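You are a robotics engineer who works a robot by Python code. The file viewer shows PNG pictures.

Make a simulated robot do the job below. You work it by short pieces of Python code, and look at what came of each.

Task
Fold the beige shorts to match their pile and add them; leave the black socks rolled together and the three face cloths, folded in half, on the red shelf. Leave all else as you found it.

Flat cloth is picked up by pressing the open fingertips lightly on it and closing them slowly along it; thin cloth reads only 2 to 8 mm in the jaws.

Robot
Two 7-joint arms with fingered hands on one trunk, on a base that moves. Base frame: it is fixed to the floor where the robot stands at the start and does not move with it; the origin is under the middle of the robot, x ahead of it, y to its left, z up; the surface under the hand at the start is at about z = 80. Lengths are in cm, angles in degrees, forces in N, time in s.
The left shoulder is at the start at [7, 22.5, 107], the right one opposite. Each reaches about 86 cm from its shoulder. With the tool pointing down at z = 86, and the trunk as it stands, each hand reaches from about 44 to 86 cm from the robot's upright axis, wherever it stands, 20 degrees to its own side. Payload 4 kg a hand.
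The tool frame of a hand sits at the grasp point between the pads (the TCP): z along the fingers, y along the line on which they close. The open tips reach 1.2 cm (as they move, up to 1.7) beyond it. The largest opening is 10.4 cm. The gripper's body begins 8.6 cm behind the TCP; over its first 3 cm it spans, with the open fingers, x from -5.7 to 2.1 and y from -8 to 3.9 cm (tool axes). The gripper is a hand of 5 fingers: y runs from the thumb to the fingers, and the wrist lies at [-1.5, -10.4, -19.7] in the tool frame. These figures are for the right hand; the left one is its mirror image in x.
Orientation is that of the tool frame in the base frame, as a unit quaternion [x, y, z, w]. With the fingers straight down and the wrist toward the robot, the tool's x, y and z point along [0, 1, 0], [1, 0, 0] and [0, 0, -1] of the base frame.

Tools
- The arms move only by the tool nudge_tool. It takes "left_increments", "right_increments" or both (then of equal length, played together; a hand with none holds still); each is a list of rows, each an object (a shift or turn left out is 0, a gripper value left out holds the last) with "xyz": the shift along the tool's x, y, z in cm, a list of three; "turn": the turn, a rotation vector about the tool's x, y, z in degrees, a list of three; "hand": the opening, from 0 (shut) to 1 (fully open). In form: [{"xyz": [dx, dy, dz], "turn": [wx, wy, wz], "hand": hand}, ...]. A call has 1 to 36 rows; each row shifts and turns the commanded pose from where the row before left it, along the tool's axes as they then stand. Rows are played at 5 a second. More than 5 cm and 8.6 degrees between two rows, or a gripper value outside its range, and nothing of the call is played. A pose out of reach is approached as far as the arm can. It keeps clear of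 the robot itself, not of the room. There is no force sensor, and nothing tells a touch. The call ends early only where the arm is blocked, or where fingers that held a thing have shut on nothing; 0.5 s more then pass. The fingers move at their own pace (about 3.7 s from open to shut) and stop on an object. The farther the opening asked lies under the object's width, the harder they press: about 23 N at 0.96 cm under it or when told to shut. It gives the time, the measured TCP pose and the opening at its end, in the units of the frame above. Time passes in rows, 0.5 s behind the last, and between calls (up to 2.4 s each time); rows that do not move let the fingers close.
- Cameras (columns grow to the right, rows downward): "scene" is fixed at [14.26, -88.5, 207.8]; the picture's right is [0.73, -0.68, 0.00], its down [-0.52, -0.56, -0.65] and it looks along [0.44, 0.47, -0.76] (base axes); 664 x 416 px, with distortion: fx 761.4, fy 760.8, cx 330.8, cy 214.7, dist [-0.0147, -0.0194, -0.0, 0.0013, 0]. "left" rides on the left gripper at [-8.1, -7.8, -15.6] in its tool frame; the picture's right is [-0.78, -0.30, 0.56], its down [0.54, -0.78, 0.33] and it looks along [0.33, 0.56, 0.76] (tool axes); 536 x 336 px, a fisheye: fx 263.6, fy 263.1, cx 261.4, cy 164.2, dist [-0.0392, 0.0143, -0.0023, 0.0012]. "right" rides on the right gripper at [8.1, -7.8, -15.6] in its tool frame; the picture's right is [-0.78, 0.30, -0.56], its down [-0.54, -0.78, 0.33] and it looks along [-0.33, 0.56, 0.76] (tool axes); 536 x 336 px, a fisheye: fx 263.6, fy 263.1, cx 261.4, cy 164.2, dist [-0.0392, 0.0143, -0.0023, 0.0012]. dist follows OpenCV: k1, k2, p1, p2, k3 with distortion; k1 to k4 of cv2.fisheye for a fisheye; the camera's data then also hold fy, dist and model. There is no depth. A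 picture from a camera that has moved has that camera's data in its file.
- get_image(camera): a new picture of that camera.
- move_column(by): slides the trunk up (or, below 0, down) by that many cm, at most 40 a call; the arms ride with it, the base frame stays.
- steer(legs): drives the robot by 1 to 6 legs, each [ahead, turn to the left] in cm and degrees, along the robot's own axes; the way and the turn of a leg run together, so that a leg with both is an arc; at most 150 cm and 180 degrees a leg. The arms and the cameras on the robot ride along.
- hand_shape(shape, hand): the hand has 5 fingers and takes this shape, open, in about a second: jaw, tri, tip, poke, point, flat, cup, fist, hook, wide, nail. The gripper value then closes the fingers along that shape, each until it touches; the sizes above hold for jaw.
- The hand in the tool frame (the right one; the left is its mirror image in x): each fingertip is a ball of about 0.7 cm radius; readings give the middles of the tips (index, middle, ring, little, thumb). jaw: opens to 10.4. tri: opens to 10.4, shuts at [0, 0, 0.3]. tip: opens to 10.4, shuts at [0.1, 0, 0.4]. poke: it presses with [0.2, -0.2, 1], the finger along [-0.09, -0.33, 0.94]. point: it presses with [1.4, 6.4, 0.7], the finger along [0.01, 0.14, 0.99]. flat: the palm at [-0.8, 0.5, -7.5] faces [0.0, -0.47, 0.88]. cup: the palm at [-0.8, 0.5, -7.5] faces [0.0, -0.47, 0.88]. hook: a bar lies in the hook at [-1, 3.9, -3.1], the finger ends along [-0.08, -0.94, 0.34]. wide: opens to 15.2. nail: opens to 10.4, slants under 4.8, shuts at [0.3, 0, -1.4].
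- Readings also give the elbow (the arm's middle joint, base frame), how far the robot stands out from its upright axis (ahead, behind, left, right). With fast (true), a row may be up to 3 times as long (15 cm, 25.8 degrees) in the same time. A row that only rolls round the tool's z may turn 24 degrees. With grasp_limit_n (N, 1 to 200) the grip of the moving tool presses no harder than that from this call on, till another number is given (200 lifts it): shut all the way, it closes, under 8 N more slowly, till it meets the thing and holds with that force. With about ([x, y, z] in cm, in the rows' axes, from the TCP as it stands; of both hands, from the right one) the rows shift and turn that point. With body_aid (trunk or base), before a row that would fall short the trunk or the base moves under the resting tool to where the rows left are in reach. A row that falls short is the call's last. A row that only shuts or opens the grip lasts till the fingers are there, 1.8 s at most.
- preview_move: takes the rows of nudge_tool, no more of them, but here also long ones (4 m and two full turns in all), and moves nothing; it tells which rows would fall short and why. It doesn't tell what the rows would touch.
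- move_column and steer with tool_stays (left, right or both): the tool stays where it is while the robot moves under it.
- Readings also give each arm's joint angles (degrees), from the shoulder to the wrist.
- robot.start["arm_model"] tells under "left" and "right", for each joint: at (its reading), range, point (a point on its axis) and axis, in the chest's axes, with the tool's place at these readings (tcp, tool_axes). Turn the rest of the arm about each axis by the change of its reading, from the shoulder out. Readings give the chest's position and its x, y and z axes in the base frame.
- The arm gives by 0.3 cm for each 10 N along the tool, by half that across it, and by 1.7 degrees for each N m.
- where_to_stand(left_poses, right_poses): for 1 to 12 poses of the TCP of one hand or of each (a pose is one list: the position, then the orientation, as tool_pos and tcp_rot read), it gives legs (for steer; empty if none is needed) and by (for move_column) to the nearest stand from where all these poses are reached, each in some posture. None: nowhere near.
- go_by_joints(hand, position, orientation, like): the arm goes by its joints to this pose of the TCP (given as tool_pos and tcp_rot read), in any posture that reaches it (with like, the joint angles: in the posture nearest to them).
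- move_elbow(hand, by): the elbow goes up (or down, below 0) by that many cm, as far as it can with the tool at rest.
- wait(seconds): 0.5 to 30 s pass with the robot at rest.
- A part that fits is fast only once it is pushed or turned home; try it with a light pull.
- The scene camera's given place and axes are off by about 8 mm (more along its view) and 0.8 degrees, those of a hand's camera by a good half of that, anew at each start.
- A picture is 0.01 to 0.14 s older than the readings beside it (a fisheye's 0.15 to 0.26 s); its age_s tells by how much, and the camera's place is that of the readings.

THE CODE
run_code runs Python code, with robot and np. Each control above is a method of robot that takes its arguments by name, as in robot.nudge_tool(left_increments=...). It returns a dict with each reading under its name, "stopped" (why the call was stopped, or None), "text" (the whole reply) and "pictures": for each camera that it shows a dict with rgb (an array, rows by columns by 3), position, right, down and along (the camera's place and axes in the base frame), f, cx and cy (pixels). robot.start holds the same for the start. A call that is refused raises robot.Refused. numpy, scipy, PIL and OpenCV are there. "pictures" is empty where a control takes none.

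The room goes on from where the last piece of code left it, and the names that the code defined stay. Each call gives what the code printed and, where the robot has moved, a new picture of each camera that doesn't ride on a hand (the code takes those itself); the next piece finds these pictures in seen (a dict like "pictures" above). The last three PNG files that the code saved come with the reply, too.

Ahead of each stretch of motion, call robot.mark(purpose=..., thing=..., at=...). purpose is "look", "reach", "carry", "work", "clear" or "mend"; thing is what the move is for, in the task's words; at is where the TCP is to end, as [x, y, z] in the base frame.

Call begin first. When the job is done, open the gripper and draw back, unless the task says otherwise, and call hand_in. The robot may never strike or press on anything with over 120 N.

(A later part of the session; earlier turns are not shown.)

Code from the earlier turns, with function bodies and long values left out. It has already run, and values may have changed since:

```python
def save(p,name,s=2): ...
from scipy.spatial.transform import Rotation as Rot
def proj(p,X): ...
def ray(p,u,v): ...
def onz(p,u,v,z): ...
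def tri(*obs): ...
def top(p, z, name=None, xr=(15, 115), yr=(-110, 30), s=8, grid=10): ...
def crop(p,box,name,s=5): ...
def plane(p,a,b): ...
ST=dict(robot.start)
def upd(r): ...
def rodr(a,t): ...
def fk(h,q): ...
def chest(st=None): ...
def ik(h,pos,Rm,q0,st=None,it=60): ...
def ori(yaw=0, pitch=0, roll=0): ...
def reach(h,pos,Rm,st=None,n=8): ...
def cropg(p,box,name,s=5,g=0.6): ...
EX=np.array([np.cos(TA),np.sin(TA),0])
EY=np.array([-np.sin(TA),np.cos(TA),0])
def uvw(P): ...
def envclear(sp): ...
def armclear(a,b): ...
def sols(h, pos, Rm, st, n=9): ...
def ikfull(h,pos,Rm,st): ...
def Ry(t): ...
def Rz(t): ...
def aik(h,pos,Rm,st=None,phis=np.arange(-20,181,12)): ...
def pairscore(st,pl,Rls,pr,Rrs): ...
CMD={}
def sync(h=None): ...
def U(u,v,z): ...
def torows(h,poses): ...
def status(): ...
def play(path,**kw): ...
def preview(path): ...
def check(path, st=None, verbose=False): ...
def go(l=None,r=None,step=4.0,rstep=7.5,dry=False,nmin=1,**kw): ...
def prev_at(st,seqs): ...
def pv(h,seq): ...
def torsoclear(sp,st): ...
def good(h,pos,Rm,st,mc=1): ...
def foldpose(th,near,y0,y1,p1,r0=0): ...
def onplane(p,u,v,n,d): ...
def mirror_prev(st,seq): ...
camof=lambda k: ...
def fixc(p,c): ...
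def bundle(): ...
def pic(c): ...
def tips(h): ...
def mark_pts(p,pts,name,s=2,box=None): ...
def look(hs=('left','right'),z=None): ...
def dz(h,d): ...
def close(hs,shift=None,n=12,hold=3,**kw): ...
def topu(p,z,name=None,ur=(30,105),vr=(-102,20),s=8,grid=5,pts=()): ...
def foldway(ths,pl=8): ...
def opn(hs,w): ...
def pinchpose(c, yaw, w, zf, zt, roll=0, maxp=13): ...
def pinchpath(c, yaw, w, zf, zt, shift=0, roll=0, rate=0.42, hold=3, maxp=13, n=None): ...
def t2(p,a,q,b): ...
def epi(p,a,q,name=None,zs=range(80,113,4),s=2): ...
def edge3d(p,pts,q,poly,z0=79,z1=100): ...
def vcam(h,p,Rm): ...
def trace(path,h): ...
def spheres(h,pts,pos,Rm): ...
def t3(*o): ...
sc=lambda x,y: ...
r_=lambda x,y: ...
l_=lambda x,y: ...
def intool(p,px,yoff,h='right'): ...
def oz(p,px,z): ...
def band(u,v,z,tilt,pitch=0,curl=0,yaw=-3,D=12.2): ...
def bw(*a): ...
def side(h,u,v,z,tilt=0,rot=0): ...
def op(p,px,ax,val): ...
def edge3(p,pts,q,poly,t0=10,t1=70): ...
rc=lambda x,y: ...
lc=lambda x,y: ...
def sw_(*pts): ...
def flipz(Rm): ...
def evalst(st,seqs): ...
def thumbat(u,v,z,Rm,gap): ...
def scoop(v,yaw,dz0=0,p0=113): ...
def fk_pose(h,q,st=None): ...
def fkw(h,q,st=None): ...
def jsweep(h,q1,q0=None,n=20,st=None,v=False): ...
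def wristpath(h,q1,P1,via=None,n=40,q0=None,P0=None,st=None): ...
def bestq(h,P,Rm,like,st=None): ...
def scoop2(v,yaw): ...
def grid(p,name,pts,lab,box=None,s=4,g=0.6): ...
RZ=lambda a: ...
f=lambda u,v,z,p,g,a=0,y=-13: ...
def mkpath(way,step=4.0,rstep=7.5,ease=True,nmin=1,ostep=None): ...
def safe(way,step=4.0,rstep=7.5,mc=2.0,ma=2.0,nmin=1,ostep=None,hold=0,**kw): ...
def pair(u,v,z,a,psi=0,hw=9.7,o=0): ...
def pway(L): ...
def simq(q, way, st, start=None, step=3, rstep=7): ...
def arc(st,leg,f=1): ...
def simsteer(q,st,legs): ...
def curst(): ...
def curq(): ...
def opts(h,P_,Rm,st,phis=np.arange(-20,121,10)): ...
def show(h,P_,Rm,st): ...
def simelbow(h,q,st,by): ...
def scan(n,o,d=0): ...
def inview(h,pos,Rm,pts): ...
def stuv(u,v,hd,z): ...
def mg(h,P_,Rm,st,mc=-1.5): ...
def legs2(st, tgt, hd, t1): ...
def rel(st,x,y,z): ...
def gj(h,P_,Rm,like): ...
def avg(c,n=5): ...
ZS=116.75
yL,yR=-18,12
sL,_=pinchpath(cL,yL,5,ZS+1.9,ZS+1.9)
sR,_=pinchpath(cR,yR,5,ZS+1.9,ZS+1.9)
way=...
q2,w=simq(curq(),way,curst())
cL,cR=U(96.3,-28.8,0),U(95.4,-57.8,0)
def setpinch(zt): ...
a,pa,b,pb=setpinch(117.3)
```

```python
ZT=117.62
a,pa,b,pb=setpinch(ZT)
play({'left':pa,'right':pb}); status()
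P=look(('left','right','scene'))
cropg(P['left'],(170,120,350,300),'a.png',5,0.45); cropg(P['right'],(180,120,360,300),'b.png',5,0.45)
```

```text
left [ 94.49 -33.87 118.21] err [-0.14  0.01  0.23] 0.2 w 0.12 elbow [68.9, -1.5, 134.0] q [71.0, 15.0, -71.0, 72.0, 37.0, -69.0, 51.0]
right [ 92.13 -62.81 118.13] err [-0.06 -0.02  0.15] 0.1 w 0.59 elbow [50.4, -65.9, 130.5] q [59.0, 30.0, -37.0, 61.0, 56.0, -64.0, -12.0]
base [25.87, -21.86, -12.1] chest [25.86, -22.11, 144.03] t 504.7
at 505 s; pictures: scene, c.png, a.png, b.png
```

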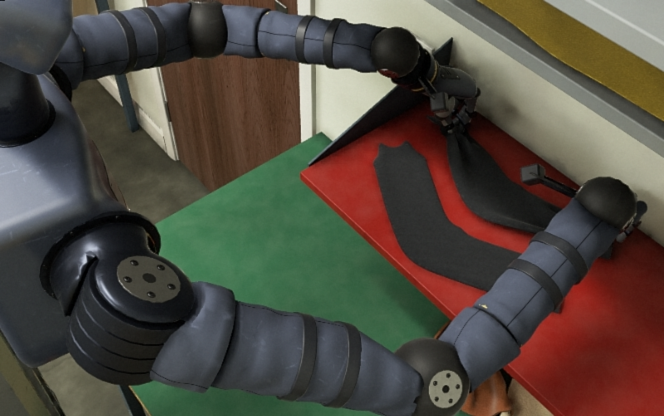

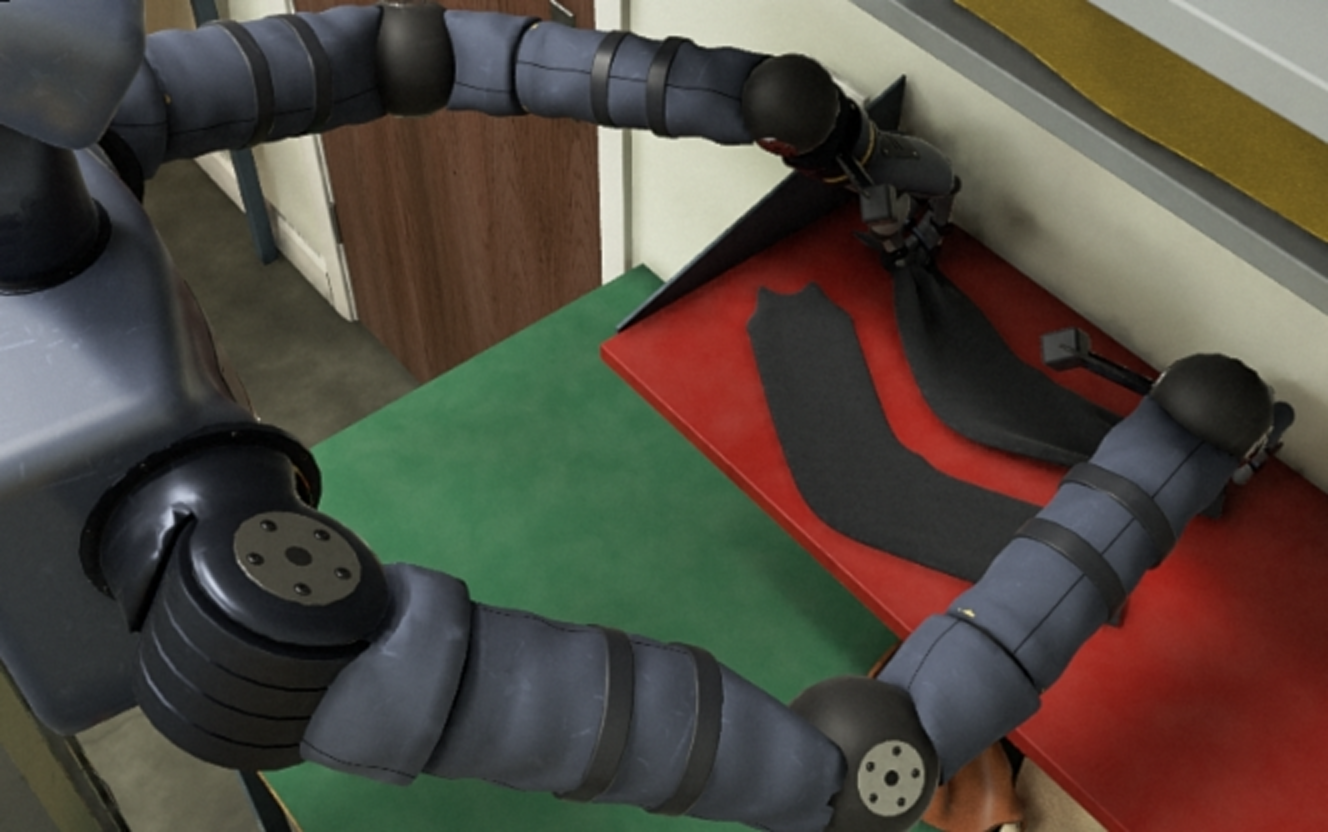

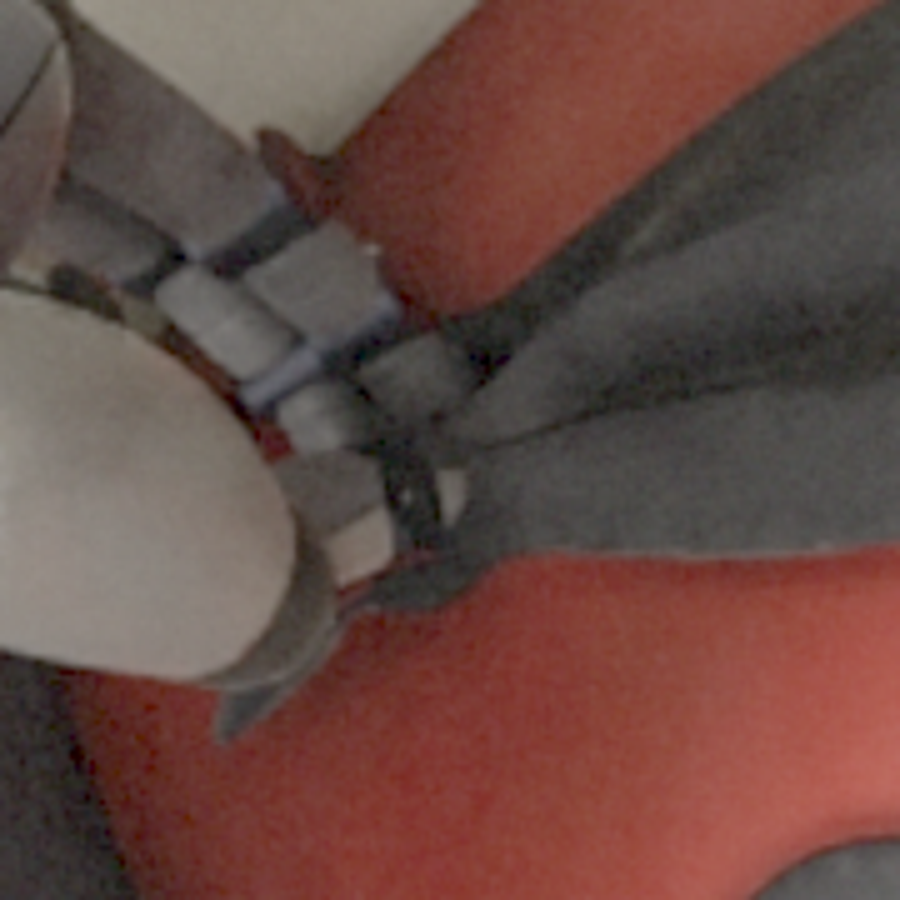

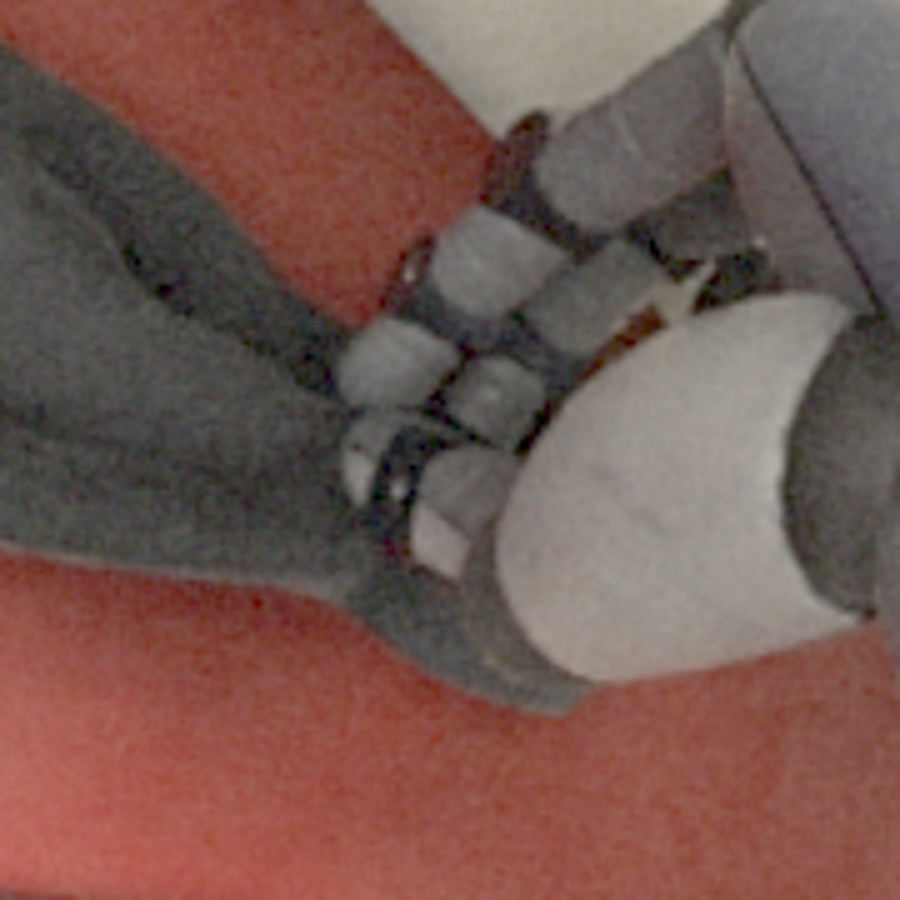

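```python
GL,GR=CMD['left'][0].copy(),CMD['right'][0].copy(); RLs,RRk=CMD['left'][1].copy(),CMD['right'][1].copy()
def sp_(du,dz_,dv=0,a=0,spread=0,o=0):
    T=Rot.from_rotvec(-EY*np.radians(a)).as_matrix()
    return {'left':(GL+EX*du+EY*(dv+spread)+[0,0,dz_],T@RLs,o),'right':(GR+EX*du+EY*(dv-spread)+[0,0,dz_],T@RRk,o)}
robot.mark(purpose='carry',thing='black socks',at=[float(x) for x in GR-EX*12.6])
ok=safe(pway([sp_(-1.2,4,0,3),sp_(-6,10,0,12)]),2,5,mc=1.5)
P=look(('left','right','scene'))
```

```text
(8, {'left': (2.9, 'back', 0), 'right': (3.8, 'back', 0), 'arms': (11.9, 0)}, {'left': [69.0, 2.0, 137.0], 'right': [44.0, -71.0, 130.0]})
left [ 88.6  -33.56 128.  ] err [-0.04  0.    0.02] 0.3 w 0.0 elbow [69.5, 1.6, 136.5] q [75.0, 20.0, -71.0, 97.0, 28.0, -84.0, 62.0]
right [ 86.19 -62.43 128.08] err [-0.01  0.04  0.1 ] 0.2 w 0.27 elbow [43.8, -71.2, 130.2] q [52.0, 43.0, -30.0, 92.0, 56.0, -66.0, 1.0]
base [25.87, -21.86, -12.0] chest [26.0, -22.11, 144.04] t 507.7
at 508 s; pictures: scene, a.png, b.png, c.png
```

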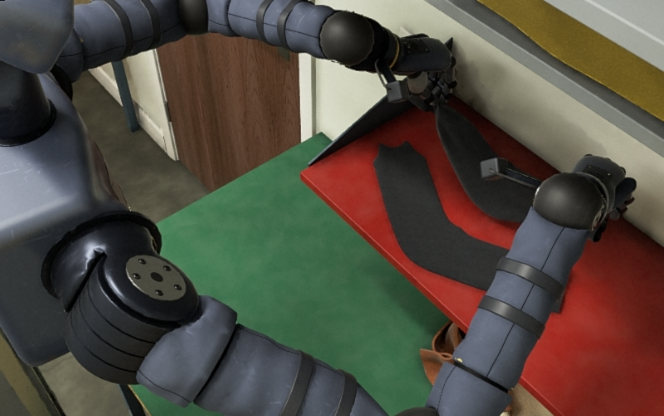

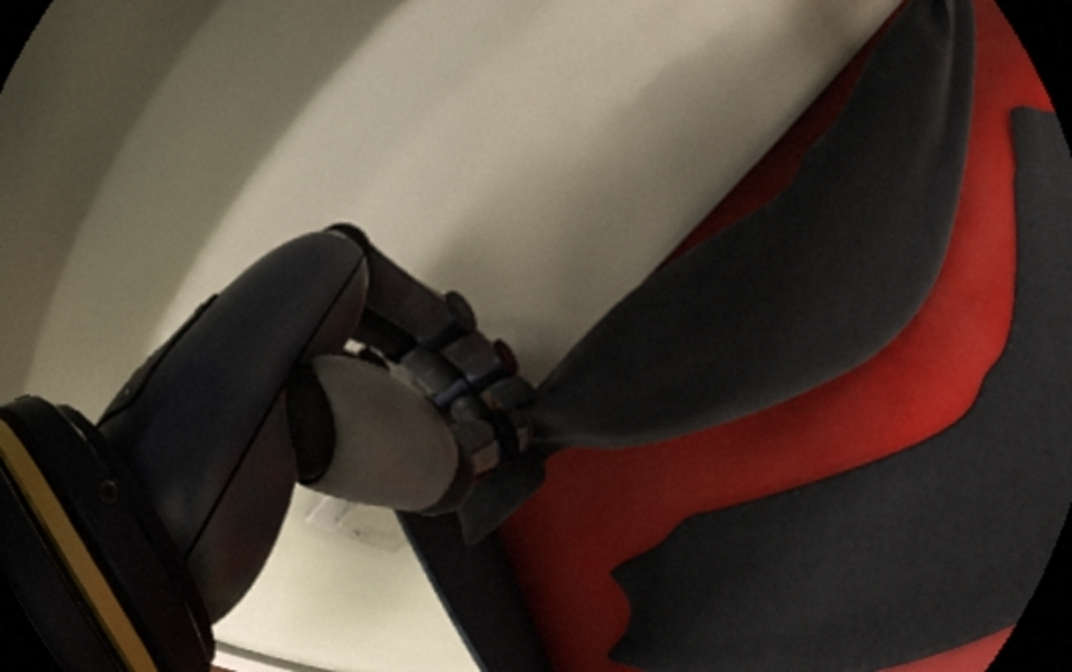

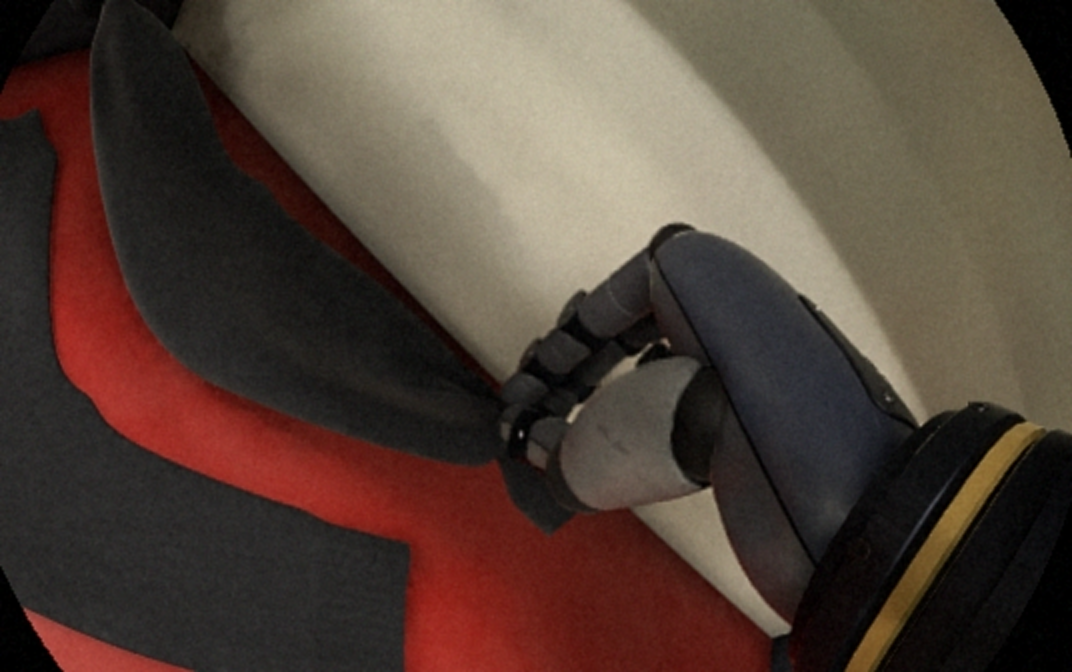

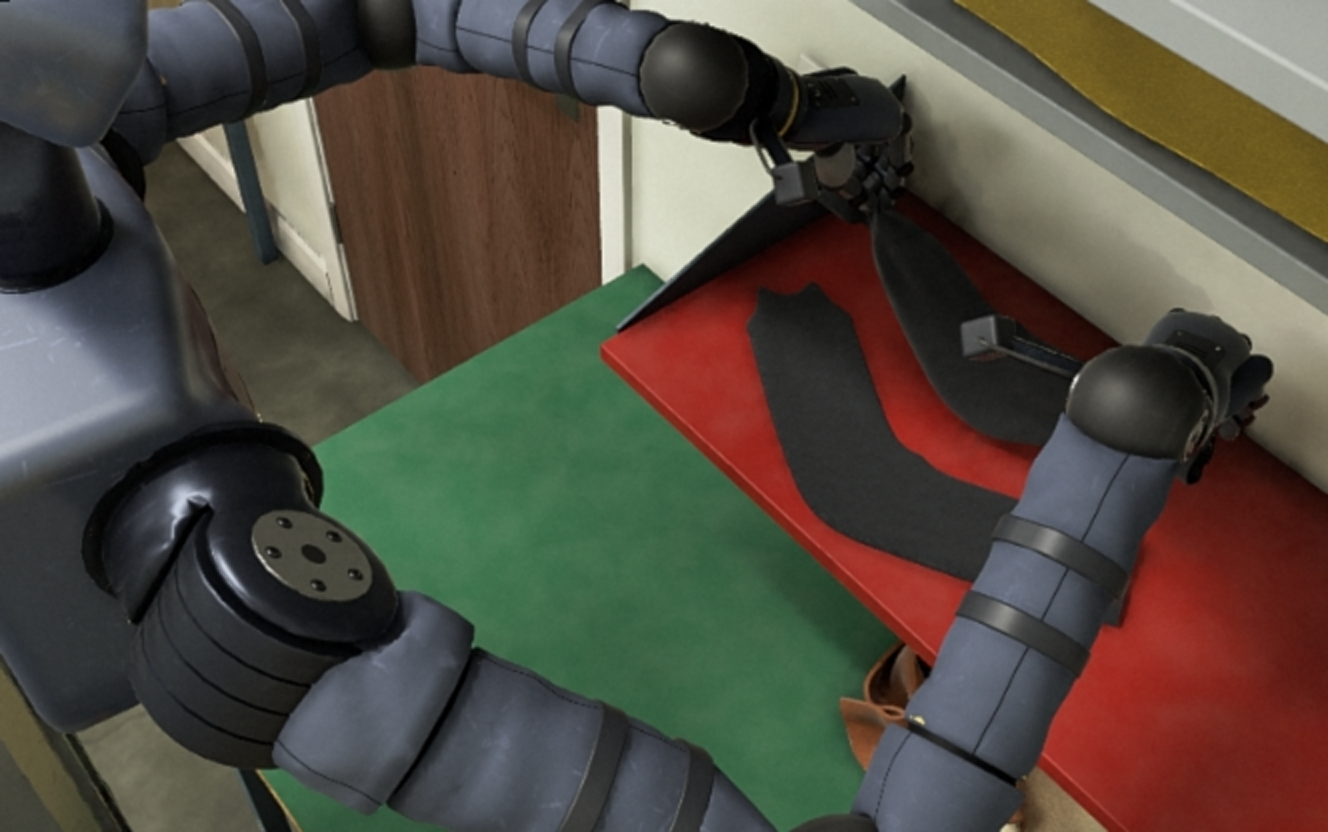

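```python
L,Rr,S=P['left'],P['right'],P['scene']
edge3(L,[(640,445),(760,410),(850,372),(900,333),(935,280),(955,210),(968,100)],Rr,[(92,50),(95,150),(112,240),(135,305),(165,350),(210,383),(300,420),(400,452),(480,465)],8,50)
print()
edge3(L,[(600,325),(690,255),(770,203),(800,165),(850,95)],Rr,[(180,40),(205,100),(225,150),(265,185),(300,225),(400,295),(480,370)],8,50)
print([uvw(CMD[h][0]).round(1) for h in CMD])
```

```text
[640 445] [ 89.7 -31.  122.5] 0.5
[760 410] [ 88.4 -35.5 119.9] 0.4
[850 372] [ 95.8 -44.  101.1] 0.2
[900 333] [ 87.9 -43.7 115.2] 0.1
[935 280] [ 85.  -43.9 121.8] 0.1
[955 210] [ 83.2 -43.6 127. ] 0.6
[968 100] [ 88.6 -54.3 121.9] 0.4

[600 325] [ 94.7 -33.1 124.4] 0.4
[690 255] [ 92.4 -37.8 125.4] 0.2
[770 203] [ 90.6 -41.3 125.8] 5.3
[800 165] [ 89.1 -42.5 127.4] 4.0
[850  95] [ 87.2 -44.3 129.6] 0.4
[array([ 90.3, -28.8, 128. ]), array([ 89.4, -57.8, 128. ])]
at 508 s; pictures: none, as the robot has not moved
```

```python
way=pway([sp_(-8,12.3,0,18),sp_(-14,13,0,26),sp_(-19.3,12,0,32)])
q2,w=simq(curq(),way,curst()); print(w)
ok=safe(way,2.2,5,mc=1.5)
P=look(('left','right','scene'))
```

```text
{'left': (8.4, 'upper', 0), 'left_lim': (7, 5), 'right': (1.5, 'sideshelf', 5), 'right_lim': (18, 5), 'arms': (11.9, 0)}
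(8, {'left': (8.2, 'upper', 1), 'right': (1.6, 'sideshelf', 7), 'arms': (11.9, 0)}, {'left': [69.0, 0.0, 135.0], 'right': [25.0, -76.0, 131.0]})
left [ 75.27 -32.86 129.95] err [-0.09 -0.   -0.03] 0.2 w 0.0 elbow [69.2, 0.4, 135.0] q [73.0, 18.0, -84.0, 127.0, 2.0, -108.0, 77.0]
right [ 72.79 -61.74 130.03] err [-0.13  0.03  0.05] 0.1 w 0.27 elbow [25.2, -76.0, 131.3] q [6.0, 67.0, -2.0, 127.0, 47.0, -38.0, 19.0]
base [25.87, -21.86, -12.0] chest [25.99, -22.12, 143.97] t 509.7
at 510 s; pictures: scene, a.png, b.png, c.png
```

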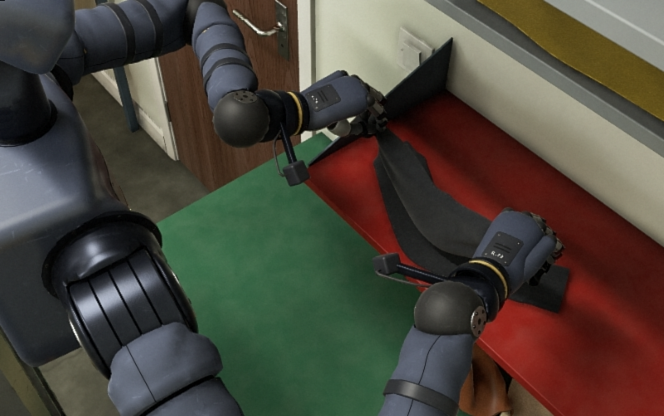

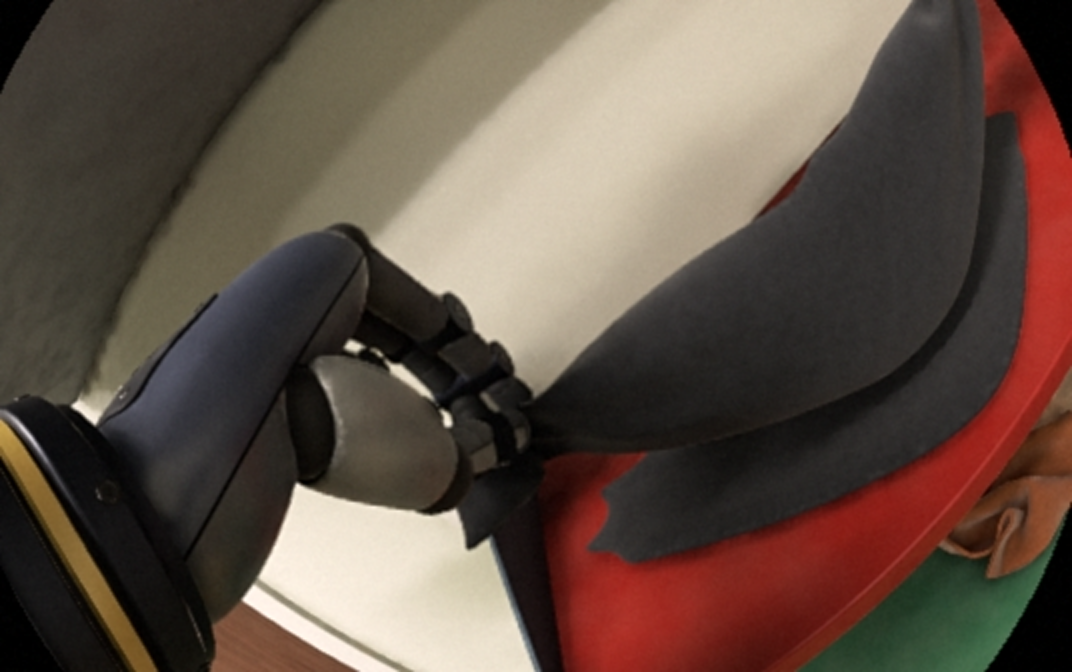

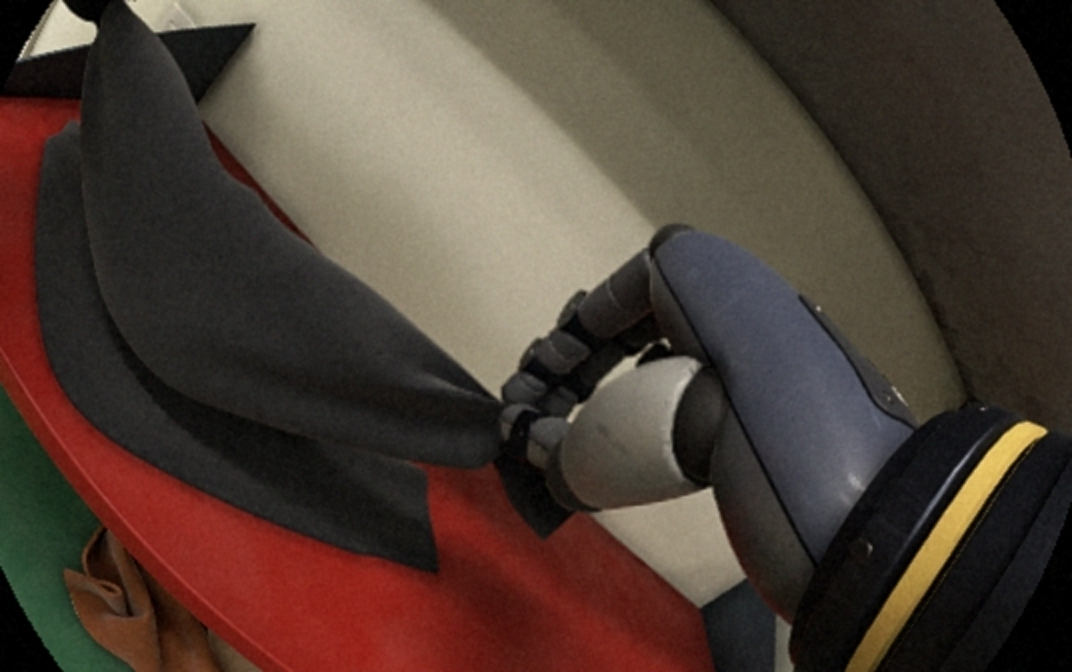

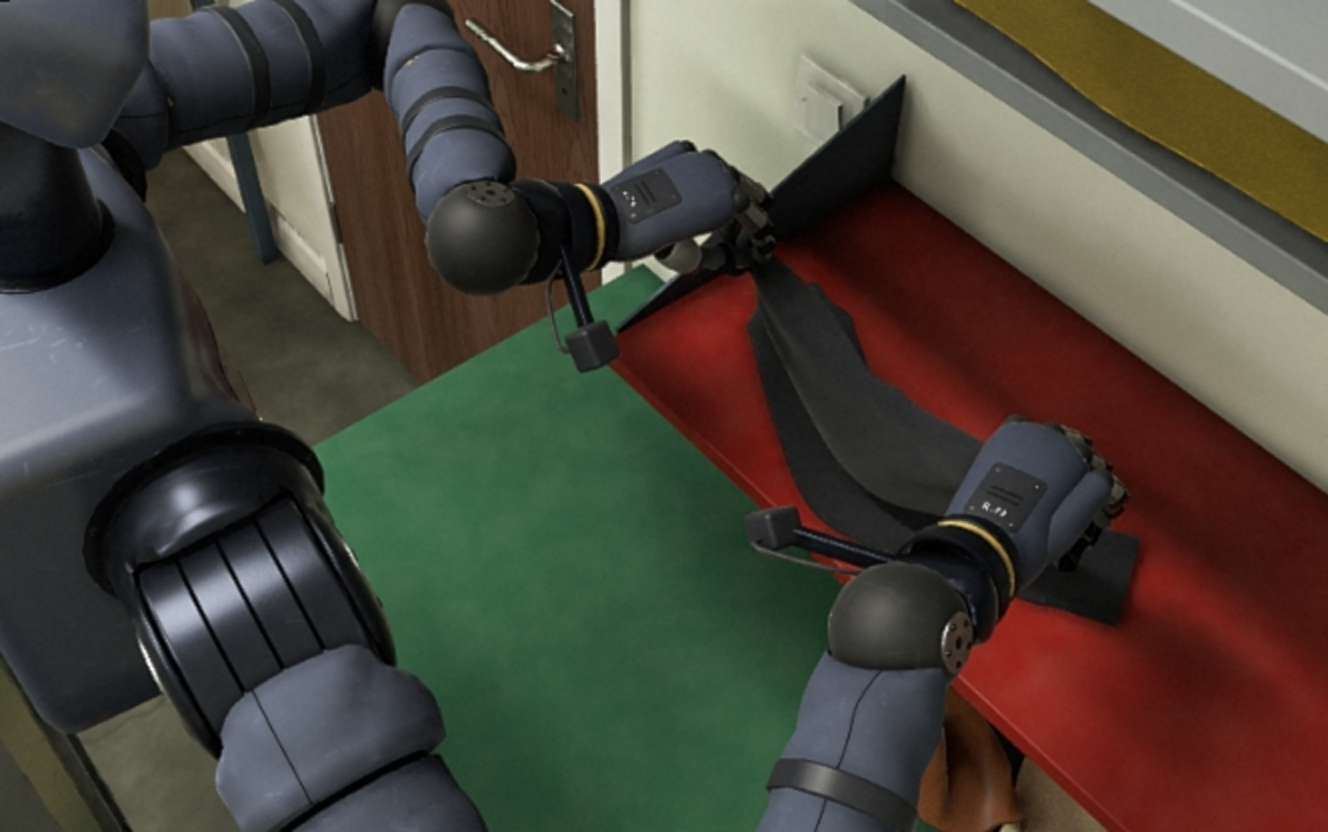

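```python
L,Rr,S=avg('left',2),avg('right',2),avg('scene',2)
edge3(L,[(800,410),(860,388),(900,365),(935,330),(960,290),(975,240)],S,[(757,280),(775,340),(800,395),(830,450),(860,485),(900,505),(940,512)],8,50)
print(); edge3(Rr,[(95,280),(110,320),(135,355),(165,383),(210,405),(280,428)],S,[(757,280),(775,340),(800,395),(830,450),(860,485),(900,505),(940,512)],8,50)
print([uvw(CMD[h][0]).round(1) for h in CMD])
cropg(S,(360,110,520,290),'a.png',5,0.5)
```

```text
[800 410] [ 76.6 -36.7 121.2] 0.4
[860 388] [ 76.3 -39.3 119.7] 0.4
[900 365] [ 76.3 -41.6 118.6] 0.1
[935 330] [ 76.  -44.  118.5] 0.9
[960 290] [ 74.2 -45.  120.6] 5.3
[975 240] [ 73.  -46.  122.8] 3.0

[ 95 280] [ 77.5 -38.4 117.8] 0.5
[110 320] [ 77.3 -40.7 117.1] 0.5
[135 355] [ 76.1 -43.7 118.3] 0.3
[165 383] [ 77.3 -45.4 117.4] 0.1
[210 405] [ 77.7 -48.  118.4] 0.1
[280 428] [ 75.5 -51.6 122.8] 5.8
[array([ 77. , -28.8, 130. ]), array([ 76.1, -57.8, 130. ])]
at 510 s; pictures: a.png
```

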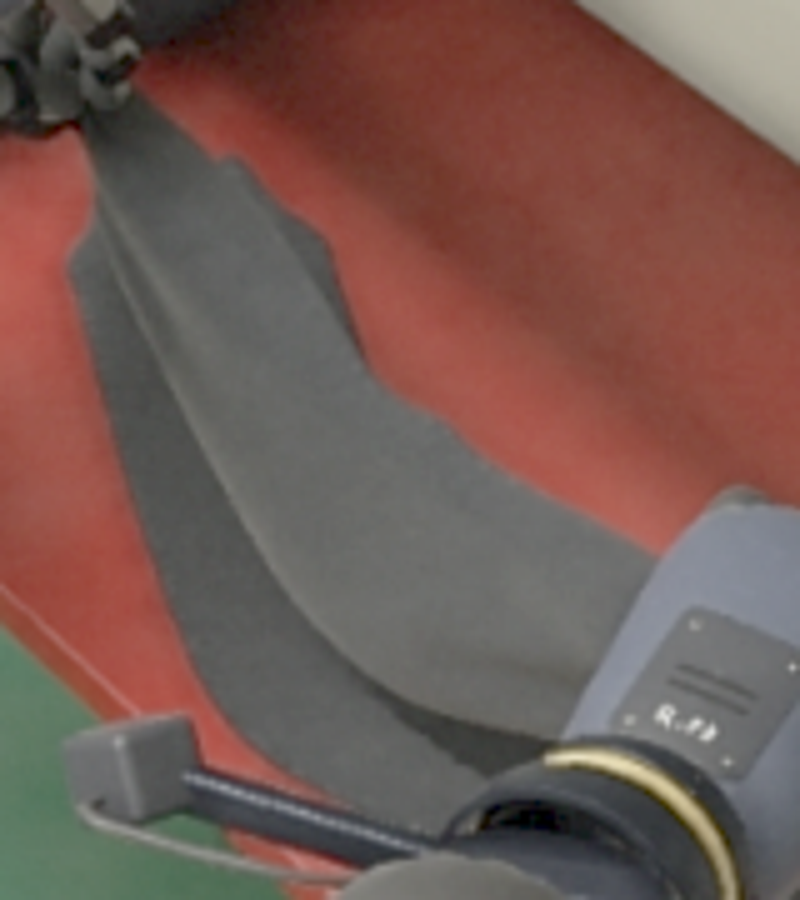

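```python
def sp2(du,dz_,aL,aR,dv=0,spread=0,o=0): return {'left':sp_(du,dz_,dv,aL,spread,o)['left'],'right':sp_(du,dz_,dv,aR,spread,o)['right']}
for aL,aR in [(38,18),(42,12),(34,20)]:
    way=pway([sp2(-23.3,12.2,aL,aR),sp2(-23,11,aL,aR),sp2(-19.5,9.6,30,aR),sp2(-15.6,6.2,18,12),sp2(-13.2,2.6,7,5),sp2(-12.6,0.9,0,0)])
    q2,w=simq(curq(),way,curst(),step=1.5,rstep=4); print(aL,aR,w,{h:q2[h].round().tolist() for h in q2})
```

```text
38 18 {'left': (4.8, 'red', 16), 'left_lim': (1, 2), 'right': (-0.0, 'sideshelf', 2), 'right_lim': (14, 1), 'arms': (11.9, 0)} {'left': [56.0, 17.0, -61.0, 102.0, 23.0, -91.0, 57.0], 'right': [43.0, 49.0, -32.0, 96.0, 59.0, -68.0, 4.0]}
42 12 {'left': (4.8, 'red', 18), 'left_lim': (1, 2), 'right': (0.6, 'sideshelf', 1), 'right_lim': (15, 1), 'arms': (11.9, 0)} {'left': [58.0, 17.0, -62.0, 102.0, 24.0, -90.0, 58.0], 'right': [42.0, 49.0, -32.0, 96.0, 59.0, -68.0, 3.0]}
34 20 {'left': (4.8, 'red', 16), 'left_lim': (1, 2), 'right': (-0.3, 'sideshelf', 2), 'right_lim': (14, 1), 'arms': (11.9, 0)} {'left': [84.0, 23.0, -94.0, 102.0, 42.0, -76.0, 81.0], 'right': [43.0, 49.0, -33.0, 96.0, 59.0, -67.0, 4.0]}
at 510 s; pictures: none, as the robot has not moved
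```

```python
st=curst()
for eb in (-3,-6,-9,-12,-15):
    q_=simelbow('right',curq()['right'],st,eb); x,Rm,pts=fkw('right',q_); sp=spheres('right',pts,x,Rm); print(eb,q_.round(),uvw(pts[3]).round(),envclear(sp)['sideshelf'],round(torsoclear(sp,st),1))
def sp3(du,dz_,aL,aR,yl=0,dv=0,o=0):
    d=sp2(du,dz_,aL,aR,dv,0,o); d['left']=(d['left'][0],RZ(yl)@d['left'][1],o); return d
for eb in (-8,-12):
  qq=curq(); qq['right']=simelbow('right',qq['right'],st,eb)
  for aL,aR,yl in [(38,25,-12),(40,25,-20)]:
    way=pway([sp3(-23.3,12.2,aL,aR,yl),sp3(-23,11,aL,aR,yl),sp3(-19.5,9.6,30,aR,yl*.7),sp3(-15.6,6.2,18,12,yl*.3),sp3(-13.2,2.6,7,5),sp3(-12.6,0.9,0,0)])
    q2,w=simq(qq,way,curst(),step=1.5,rstep=4); print(eb,aL,aR,w,{h:q2[h].round().tolist() for h in q2})
```

```text
-3 [  6.  60.   2. 127.  49. -43.  12.] [ 30. -73. 128.] 2.0 23.8
-6 [  7.  54.   5. 127.  50. -49.   6.] [ 31. -71. 125.] 2.9 23.0
-9 [  8.  47.   8. 127.  51. -55.  -0.] [ 32. -69. 122.] 4.0 20.9
-12 [ 10.  38.  12. 127.  51. -62.  -7.] [ 34. -66. 119.] 5.8 18.3
-15 [ 13.  28.  16. 127.  49. -70. -15.] [ 36. -61. 116.] 8.9 15.1
-8 38 25 {'left': (4.8, 'red', 16), 'left_lim': (7, 0), 'right': (1.6, 'sideshelf', 2), 'right_lim': (13, 2), 'arms': (11.9, 14)} {'left': [70.0, 21.0, -77.0, 102.0, 33.0, -84.0, 70.0], 'right': [38.0, 42.0, -22.0, 96.0, 54.0, -74.0, -1.0]}
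-8 40 25 {'left': (4.8, 'red', 18), 'left_lim': (5, 5), 'right': (1.5, 'sideshelf', 3), 'right_lim': (12, 4), 'arms': (11.9, 16)} {'left': [72.0, 22.0, -79.0, 102.0, 35.0, -83.0, 71.0], 'right': [38.0, 42.0, -22.0, 96.0, 54.0, -74.0, -1.0]}
-12 38 25 {'left': (4.8, 'red', 16), 'left_lim': (7, 0), 'right': (4.1, 'sideshelf', 4), 'right_lim': (13, 2), 'arms': (11.9, 14)} {'left': [70.0, 21.0, -77.0, 102.0, 33.0, -84.0, 70.0], 'right': [35.0, 36.0, -14.0, 96.0, 49.0, -80.0, -6.0]}
-12 40 25 {'left': (4.8, 'red', 18), 'left_lim': (5, 5), 'right': (4.1, 'sideshelf', 3), 'right_lim': (12, 4), 'arms': (11.9, 16)} {'left': [72.0, 22.0, -79.0, 102.0, 35.0, -83.0, 71.0], 'right': [35.0, 36.0, -14.0, 96.0, 49.0, -80.0, -6.0]}
at 510 s; pictures: none, as the robot has not moved
```

```python
r=upd(robot.move_elbow(hand='right',by=-13)); status()
ok=safe(pway([sp3(-22.9,12.3,38,25,-12)]),1.0,3,mc=2.5)
if ok: ok=safe(pway([sp3(-22.3,11,38,25,-12),sp3(-19.5,9.6,30,22,-8),sp3(-15.8,6.2,18,12,-4),sp3(-13.6,2.8,8,6)]),1.3,4,mc=2.5)
P=look(('left','right','scene'))
```

```text
left [ 75.35 -32.83 129.98] err [-0.01  0.03 -0.  ] 0.2 w 0.0 elbow [69.2, 0.4, 135.1] q [73.0, 18.0, -84.0, 127.0, 3.0, -108.0, 76.0]
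right [ 72.88 -61.67 130.1 ] err [-0.04  0.1   0.12] 0.3 w 0.27 elbow [30.7, -66.6, 118.7] q [11.0, 37.0, 12.0, 127.0, 51.0, -63.0, -8.0]
base [25.87, -21.86, -12.0] chest [26.04, -22.05, 144.02] t 511.2
(6, {'left': (13.4, 'red', 1), 'right': (5.2, 'sideshelf', 5), 'arms': (12.3, 0)}, {'left': [69.0, 4.0, 135.0], 'right': [30.0, -68.0, 120.0]})
left [ 71.73 -32.65 130.29] err [-0.03  0.01  0.01] 0.4 w 0.0 elbow [68.9, 3.6, 135.3] q [74.0, 24.0, -90.0, 137.0, -4.0, -100.0, 76.0]
right [ 69.25 -61.53 130.39] err [-0.07  0.05  0.11] 0.2 w 0.27 elbow [29.7, -68.7, 120.4] q [10.0, 42.0, 15.0, 131.0, 55.0, -72.0, -2.0]
base [25.87, -21.86, -12.0] chest [25.99, -22.11, 143.95] t 513.1
(12, {'left': (6.4, 'brL', 11), 'right': (5.0, 'sideshelf', 0), 'arms': (11.9, 11)}, {'left': [69.0, 3.0, 134.0], 'right': [39.0, -68.0, 122.0]})
left [ 81.03 -33.19 120.79] err [-0.02 -0.03  0.01] 0.1 w 0.0 elbow [68.5, 2.9, 133.6] q [70.0, 22.0, -79.0, 109.0, 25.0, -88.0, 74.0]
right [ 78.53 -62.   120.89] err [-0.08  0.07  0.11] 0.3 w 0.27 elbow [38.9, -67.6, 121.8] q [30.0, 37.0, -9.0, 104.0, 48.0, -77.0, -5.0]
base [25.87, -21.86, -12.0] chest [25.99, -22.12, 143.9] t 516.2
at 517 s; pictures: scene, a.png, b.png, c.png
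```

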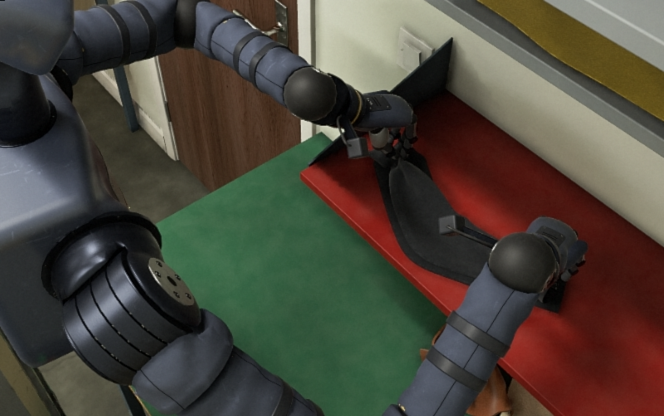

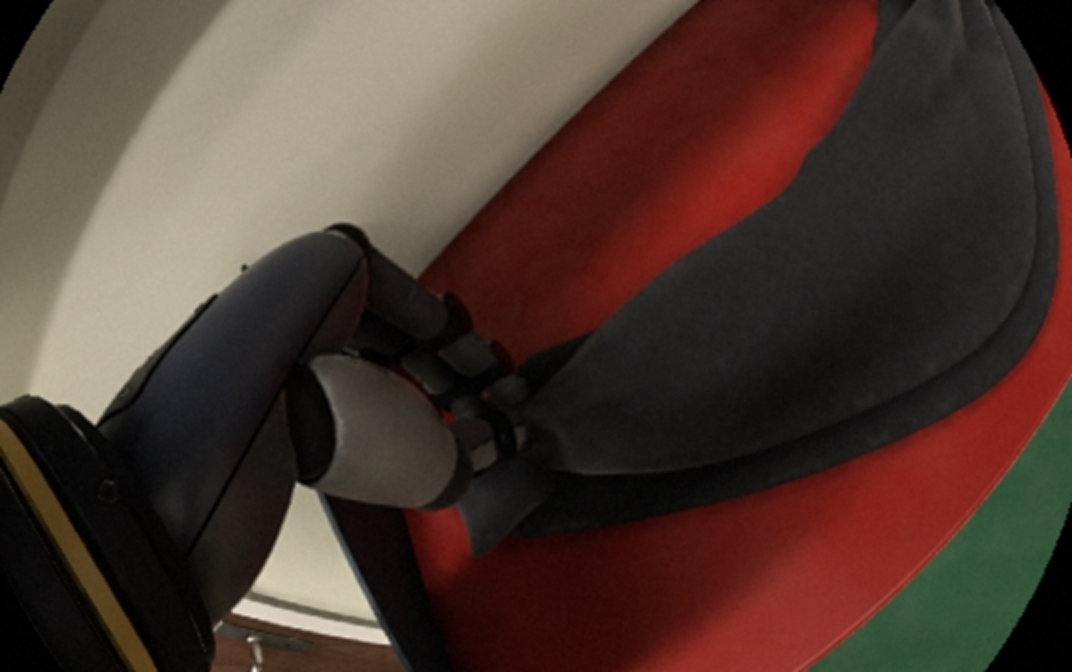

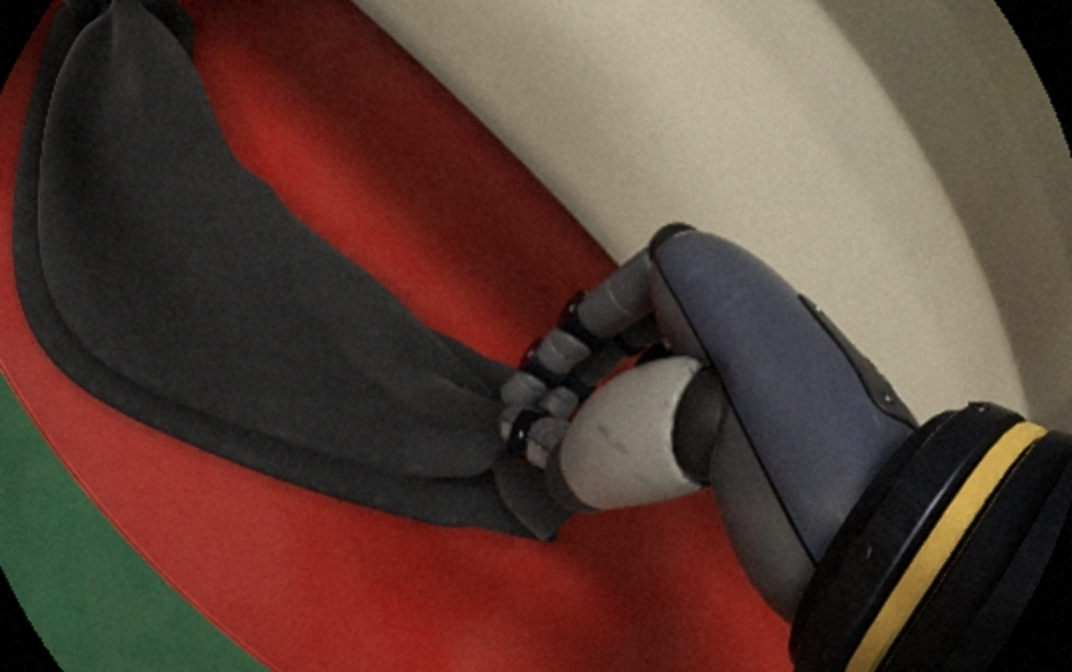

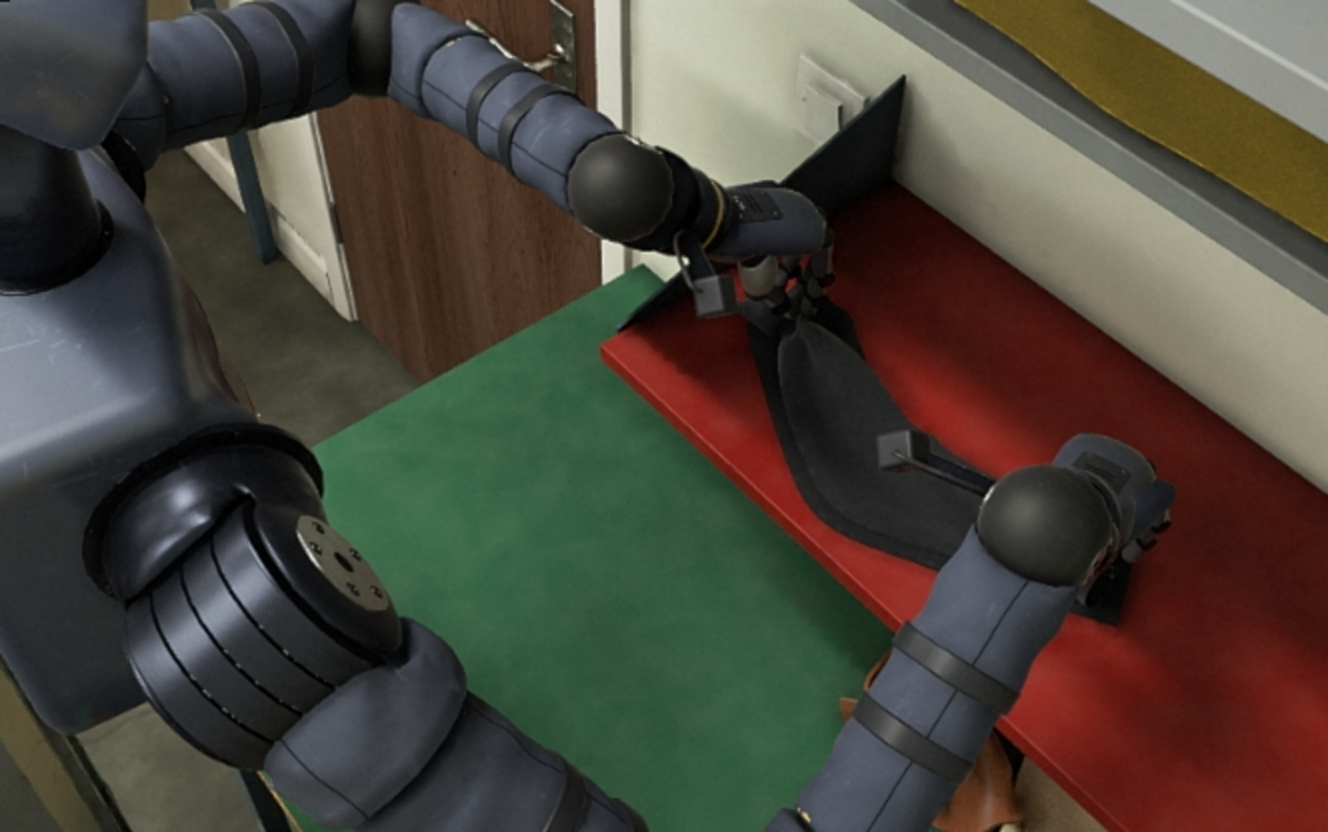

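```python
def sp4(du,dz_,dv,a=0,o=0,dl=0):
    d=sp_(du,dz_,dv,a,0,o); d['left']=(d['left'][0]+EX*dl,d['left'][1],o); return d
ok=safe(pway([sp4(-13.3,2.4,-2.2,4,0,-0.5),sp4(-12.2,1.0,-2.7,0,0,-1.3)]),0.8,3,mc=2)
for h in ('left','right'): print(h,[uvw(t).round(2).tolist() for t in tips(h)])
robot.mark(purpose='clear',thing='black socks',at=[float(x) for x in CMD['right'][0]+[0,0,5]])
ok=safe(pway([sp4(-12.2,0.85,-2.7,0,4.6,-1.3),sp4(-12.2,3,-2.7,0,5,-1.3),sp4(-12.2,6,-2.7,0,5,-1.3)]),1.5,3,mc=2,ostep=0.5)
P=look(('left','right','scene'))
```

```text
(7, {'left': (4.9, 'red', 6), 'right': (4.9, 'red', 6), 'arms': (11.9, 0)}, {'left': [69.0, -0.0, 133.0], 'right': [41.0, -68.0, 123.0]})
left [ 80.94 -35.85 119.02] err [-0.07  0.01  0.04] 0.2 w 0.0 elbow [68.6, -0.0, 133.0] q [69.0, 17.0, -76.0, 100.0, 32.0, -87.0, 70.0]
right [ 79.77 -64.84 119.1 ] err [-0.09  0.    0.12] 0.2 w 0.27 elbow [40.9, -68.0, 123.3] q [35.0, 37.0, -11.0, 94.0, 51.0, -80.0, -10.0]
base [25.87, -21.86, -12.0] chest [25.97, -22.12, 143.9] t 518.5
left [[83.63, -32.08, 118.57], [83.65, -30.55, 118.67], [83.53, -28.87, 119.0], [83.99, -27.48, 120.25], [82.59, -31.34, 118.9]]
right [[84.28, -59.98, 118.8], [84.36, -61.31, 118.9], [84.14, -63.04, 119.0], [84.58, -64.55, 120.32], [82.94, -60.59, 119.09]]
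(14, {'left': (4.8, 'red', 2), 'right': (4.8, 'red', 2), 'arms': (11.9, 0)}, {'left': [69.0, -1.0, 135.0], 'right': [43.0, -69.0, 125.0]})
left [ 80.95 -35.91 124.04] err [-0.06 -0.05  0.06] 0.2 w 4.99 elbow [69.4, -0.5, 135.7] q [74.0, 16.0, -74.0, 101.0, 37.0, -91.0, 69.0]
right [ 79.77 -64.83 124.07] err [-0.09  0.01  0.09] 0.3 w 4.88 elbow [42.6, -68.7, 125.4] q [41.0, 37.0, -12.0, 95.0, 52.0, -86.0, -7.0]
base [25.87, -21.86, -12.0] chest [25.97, -22.12, 143.99] t 523.8
at 524 s; pictures: scene, a.png, b.png, c.png
```

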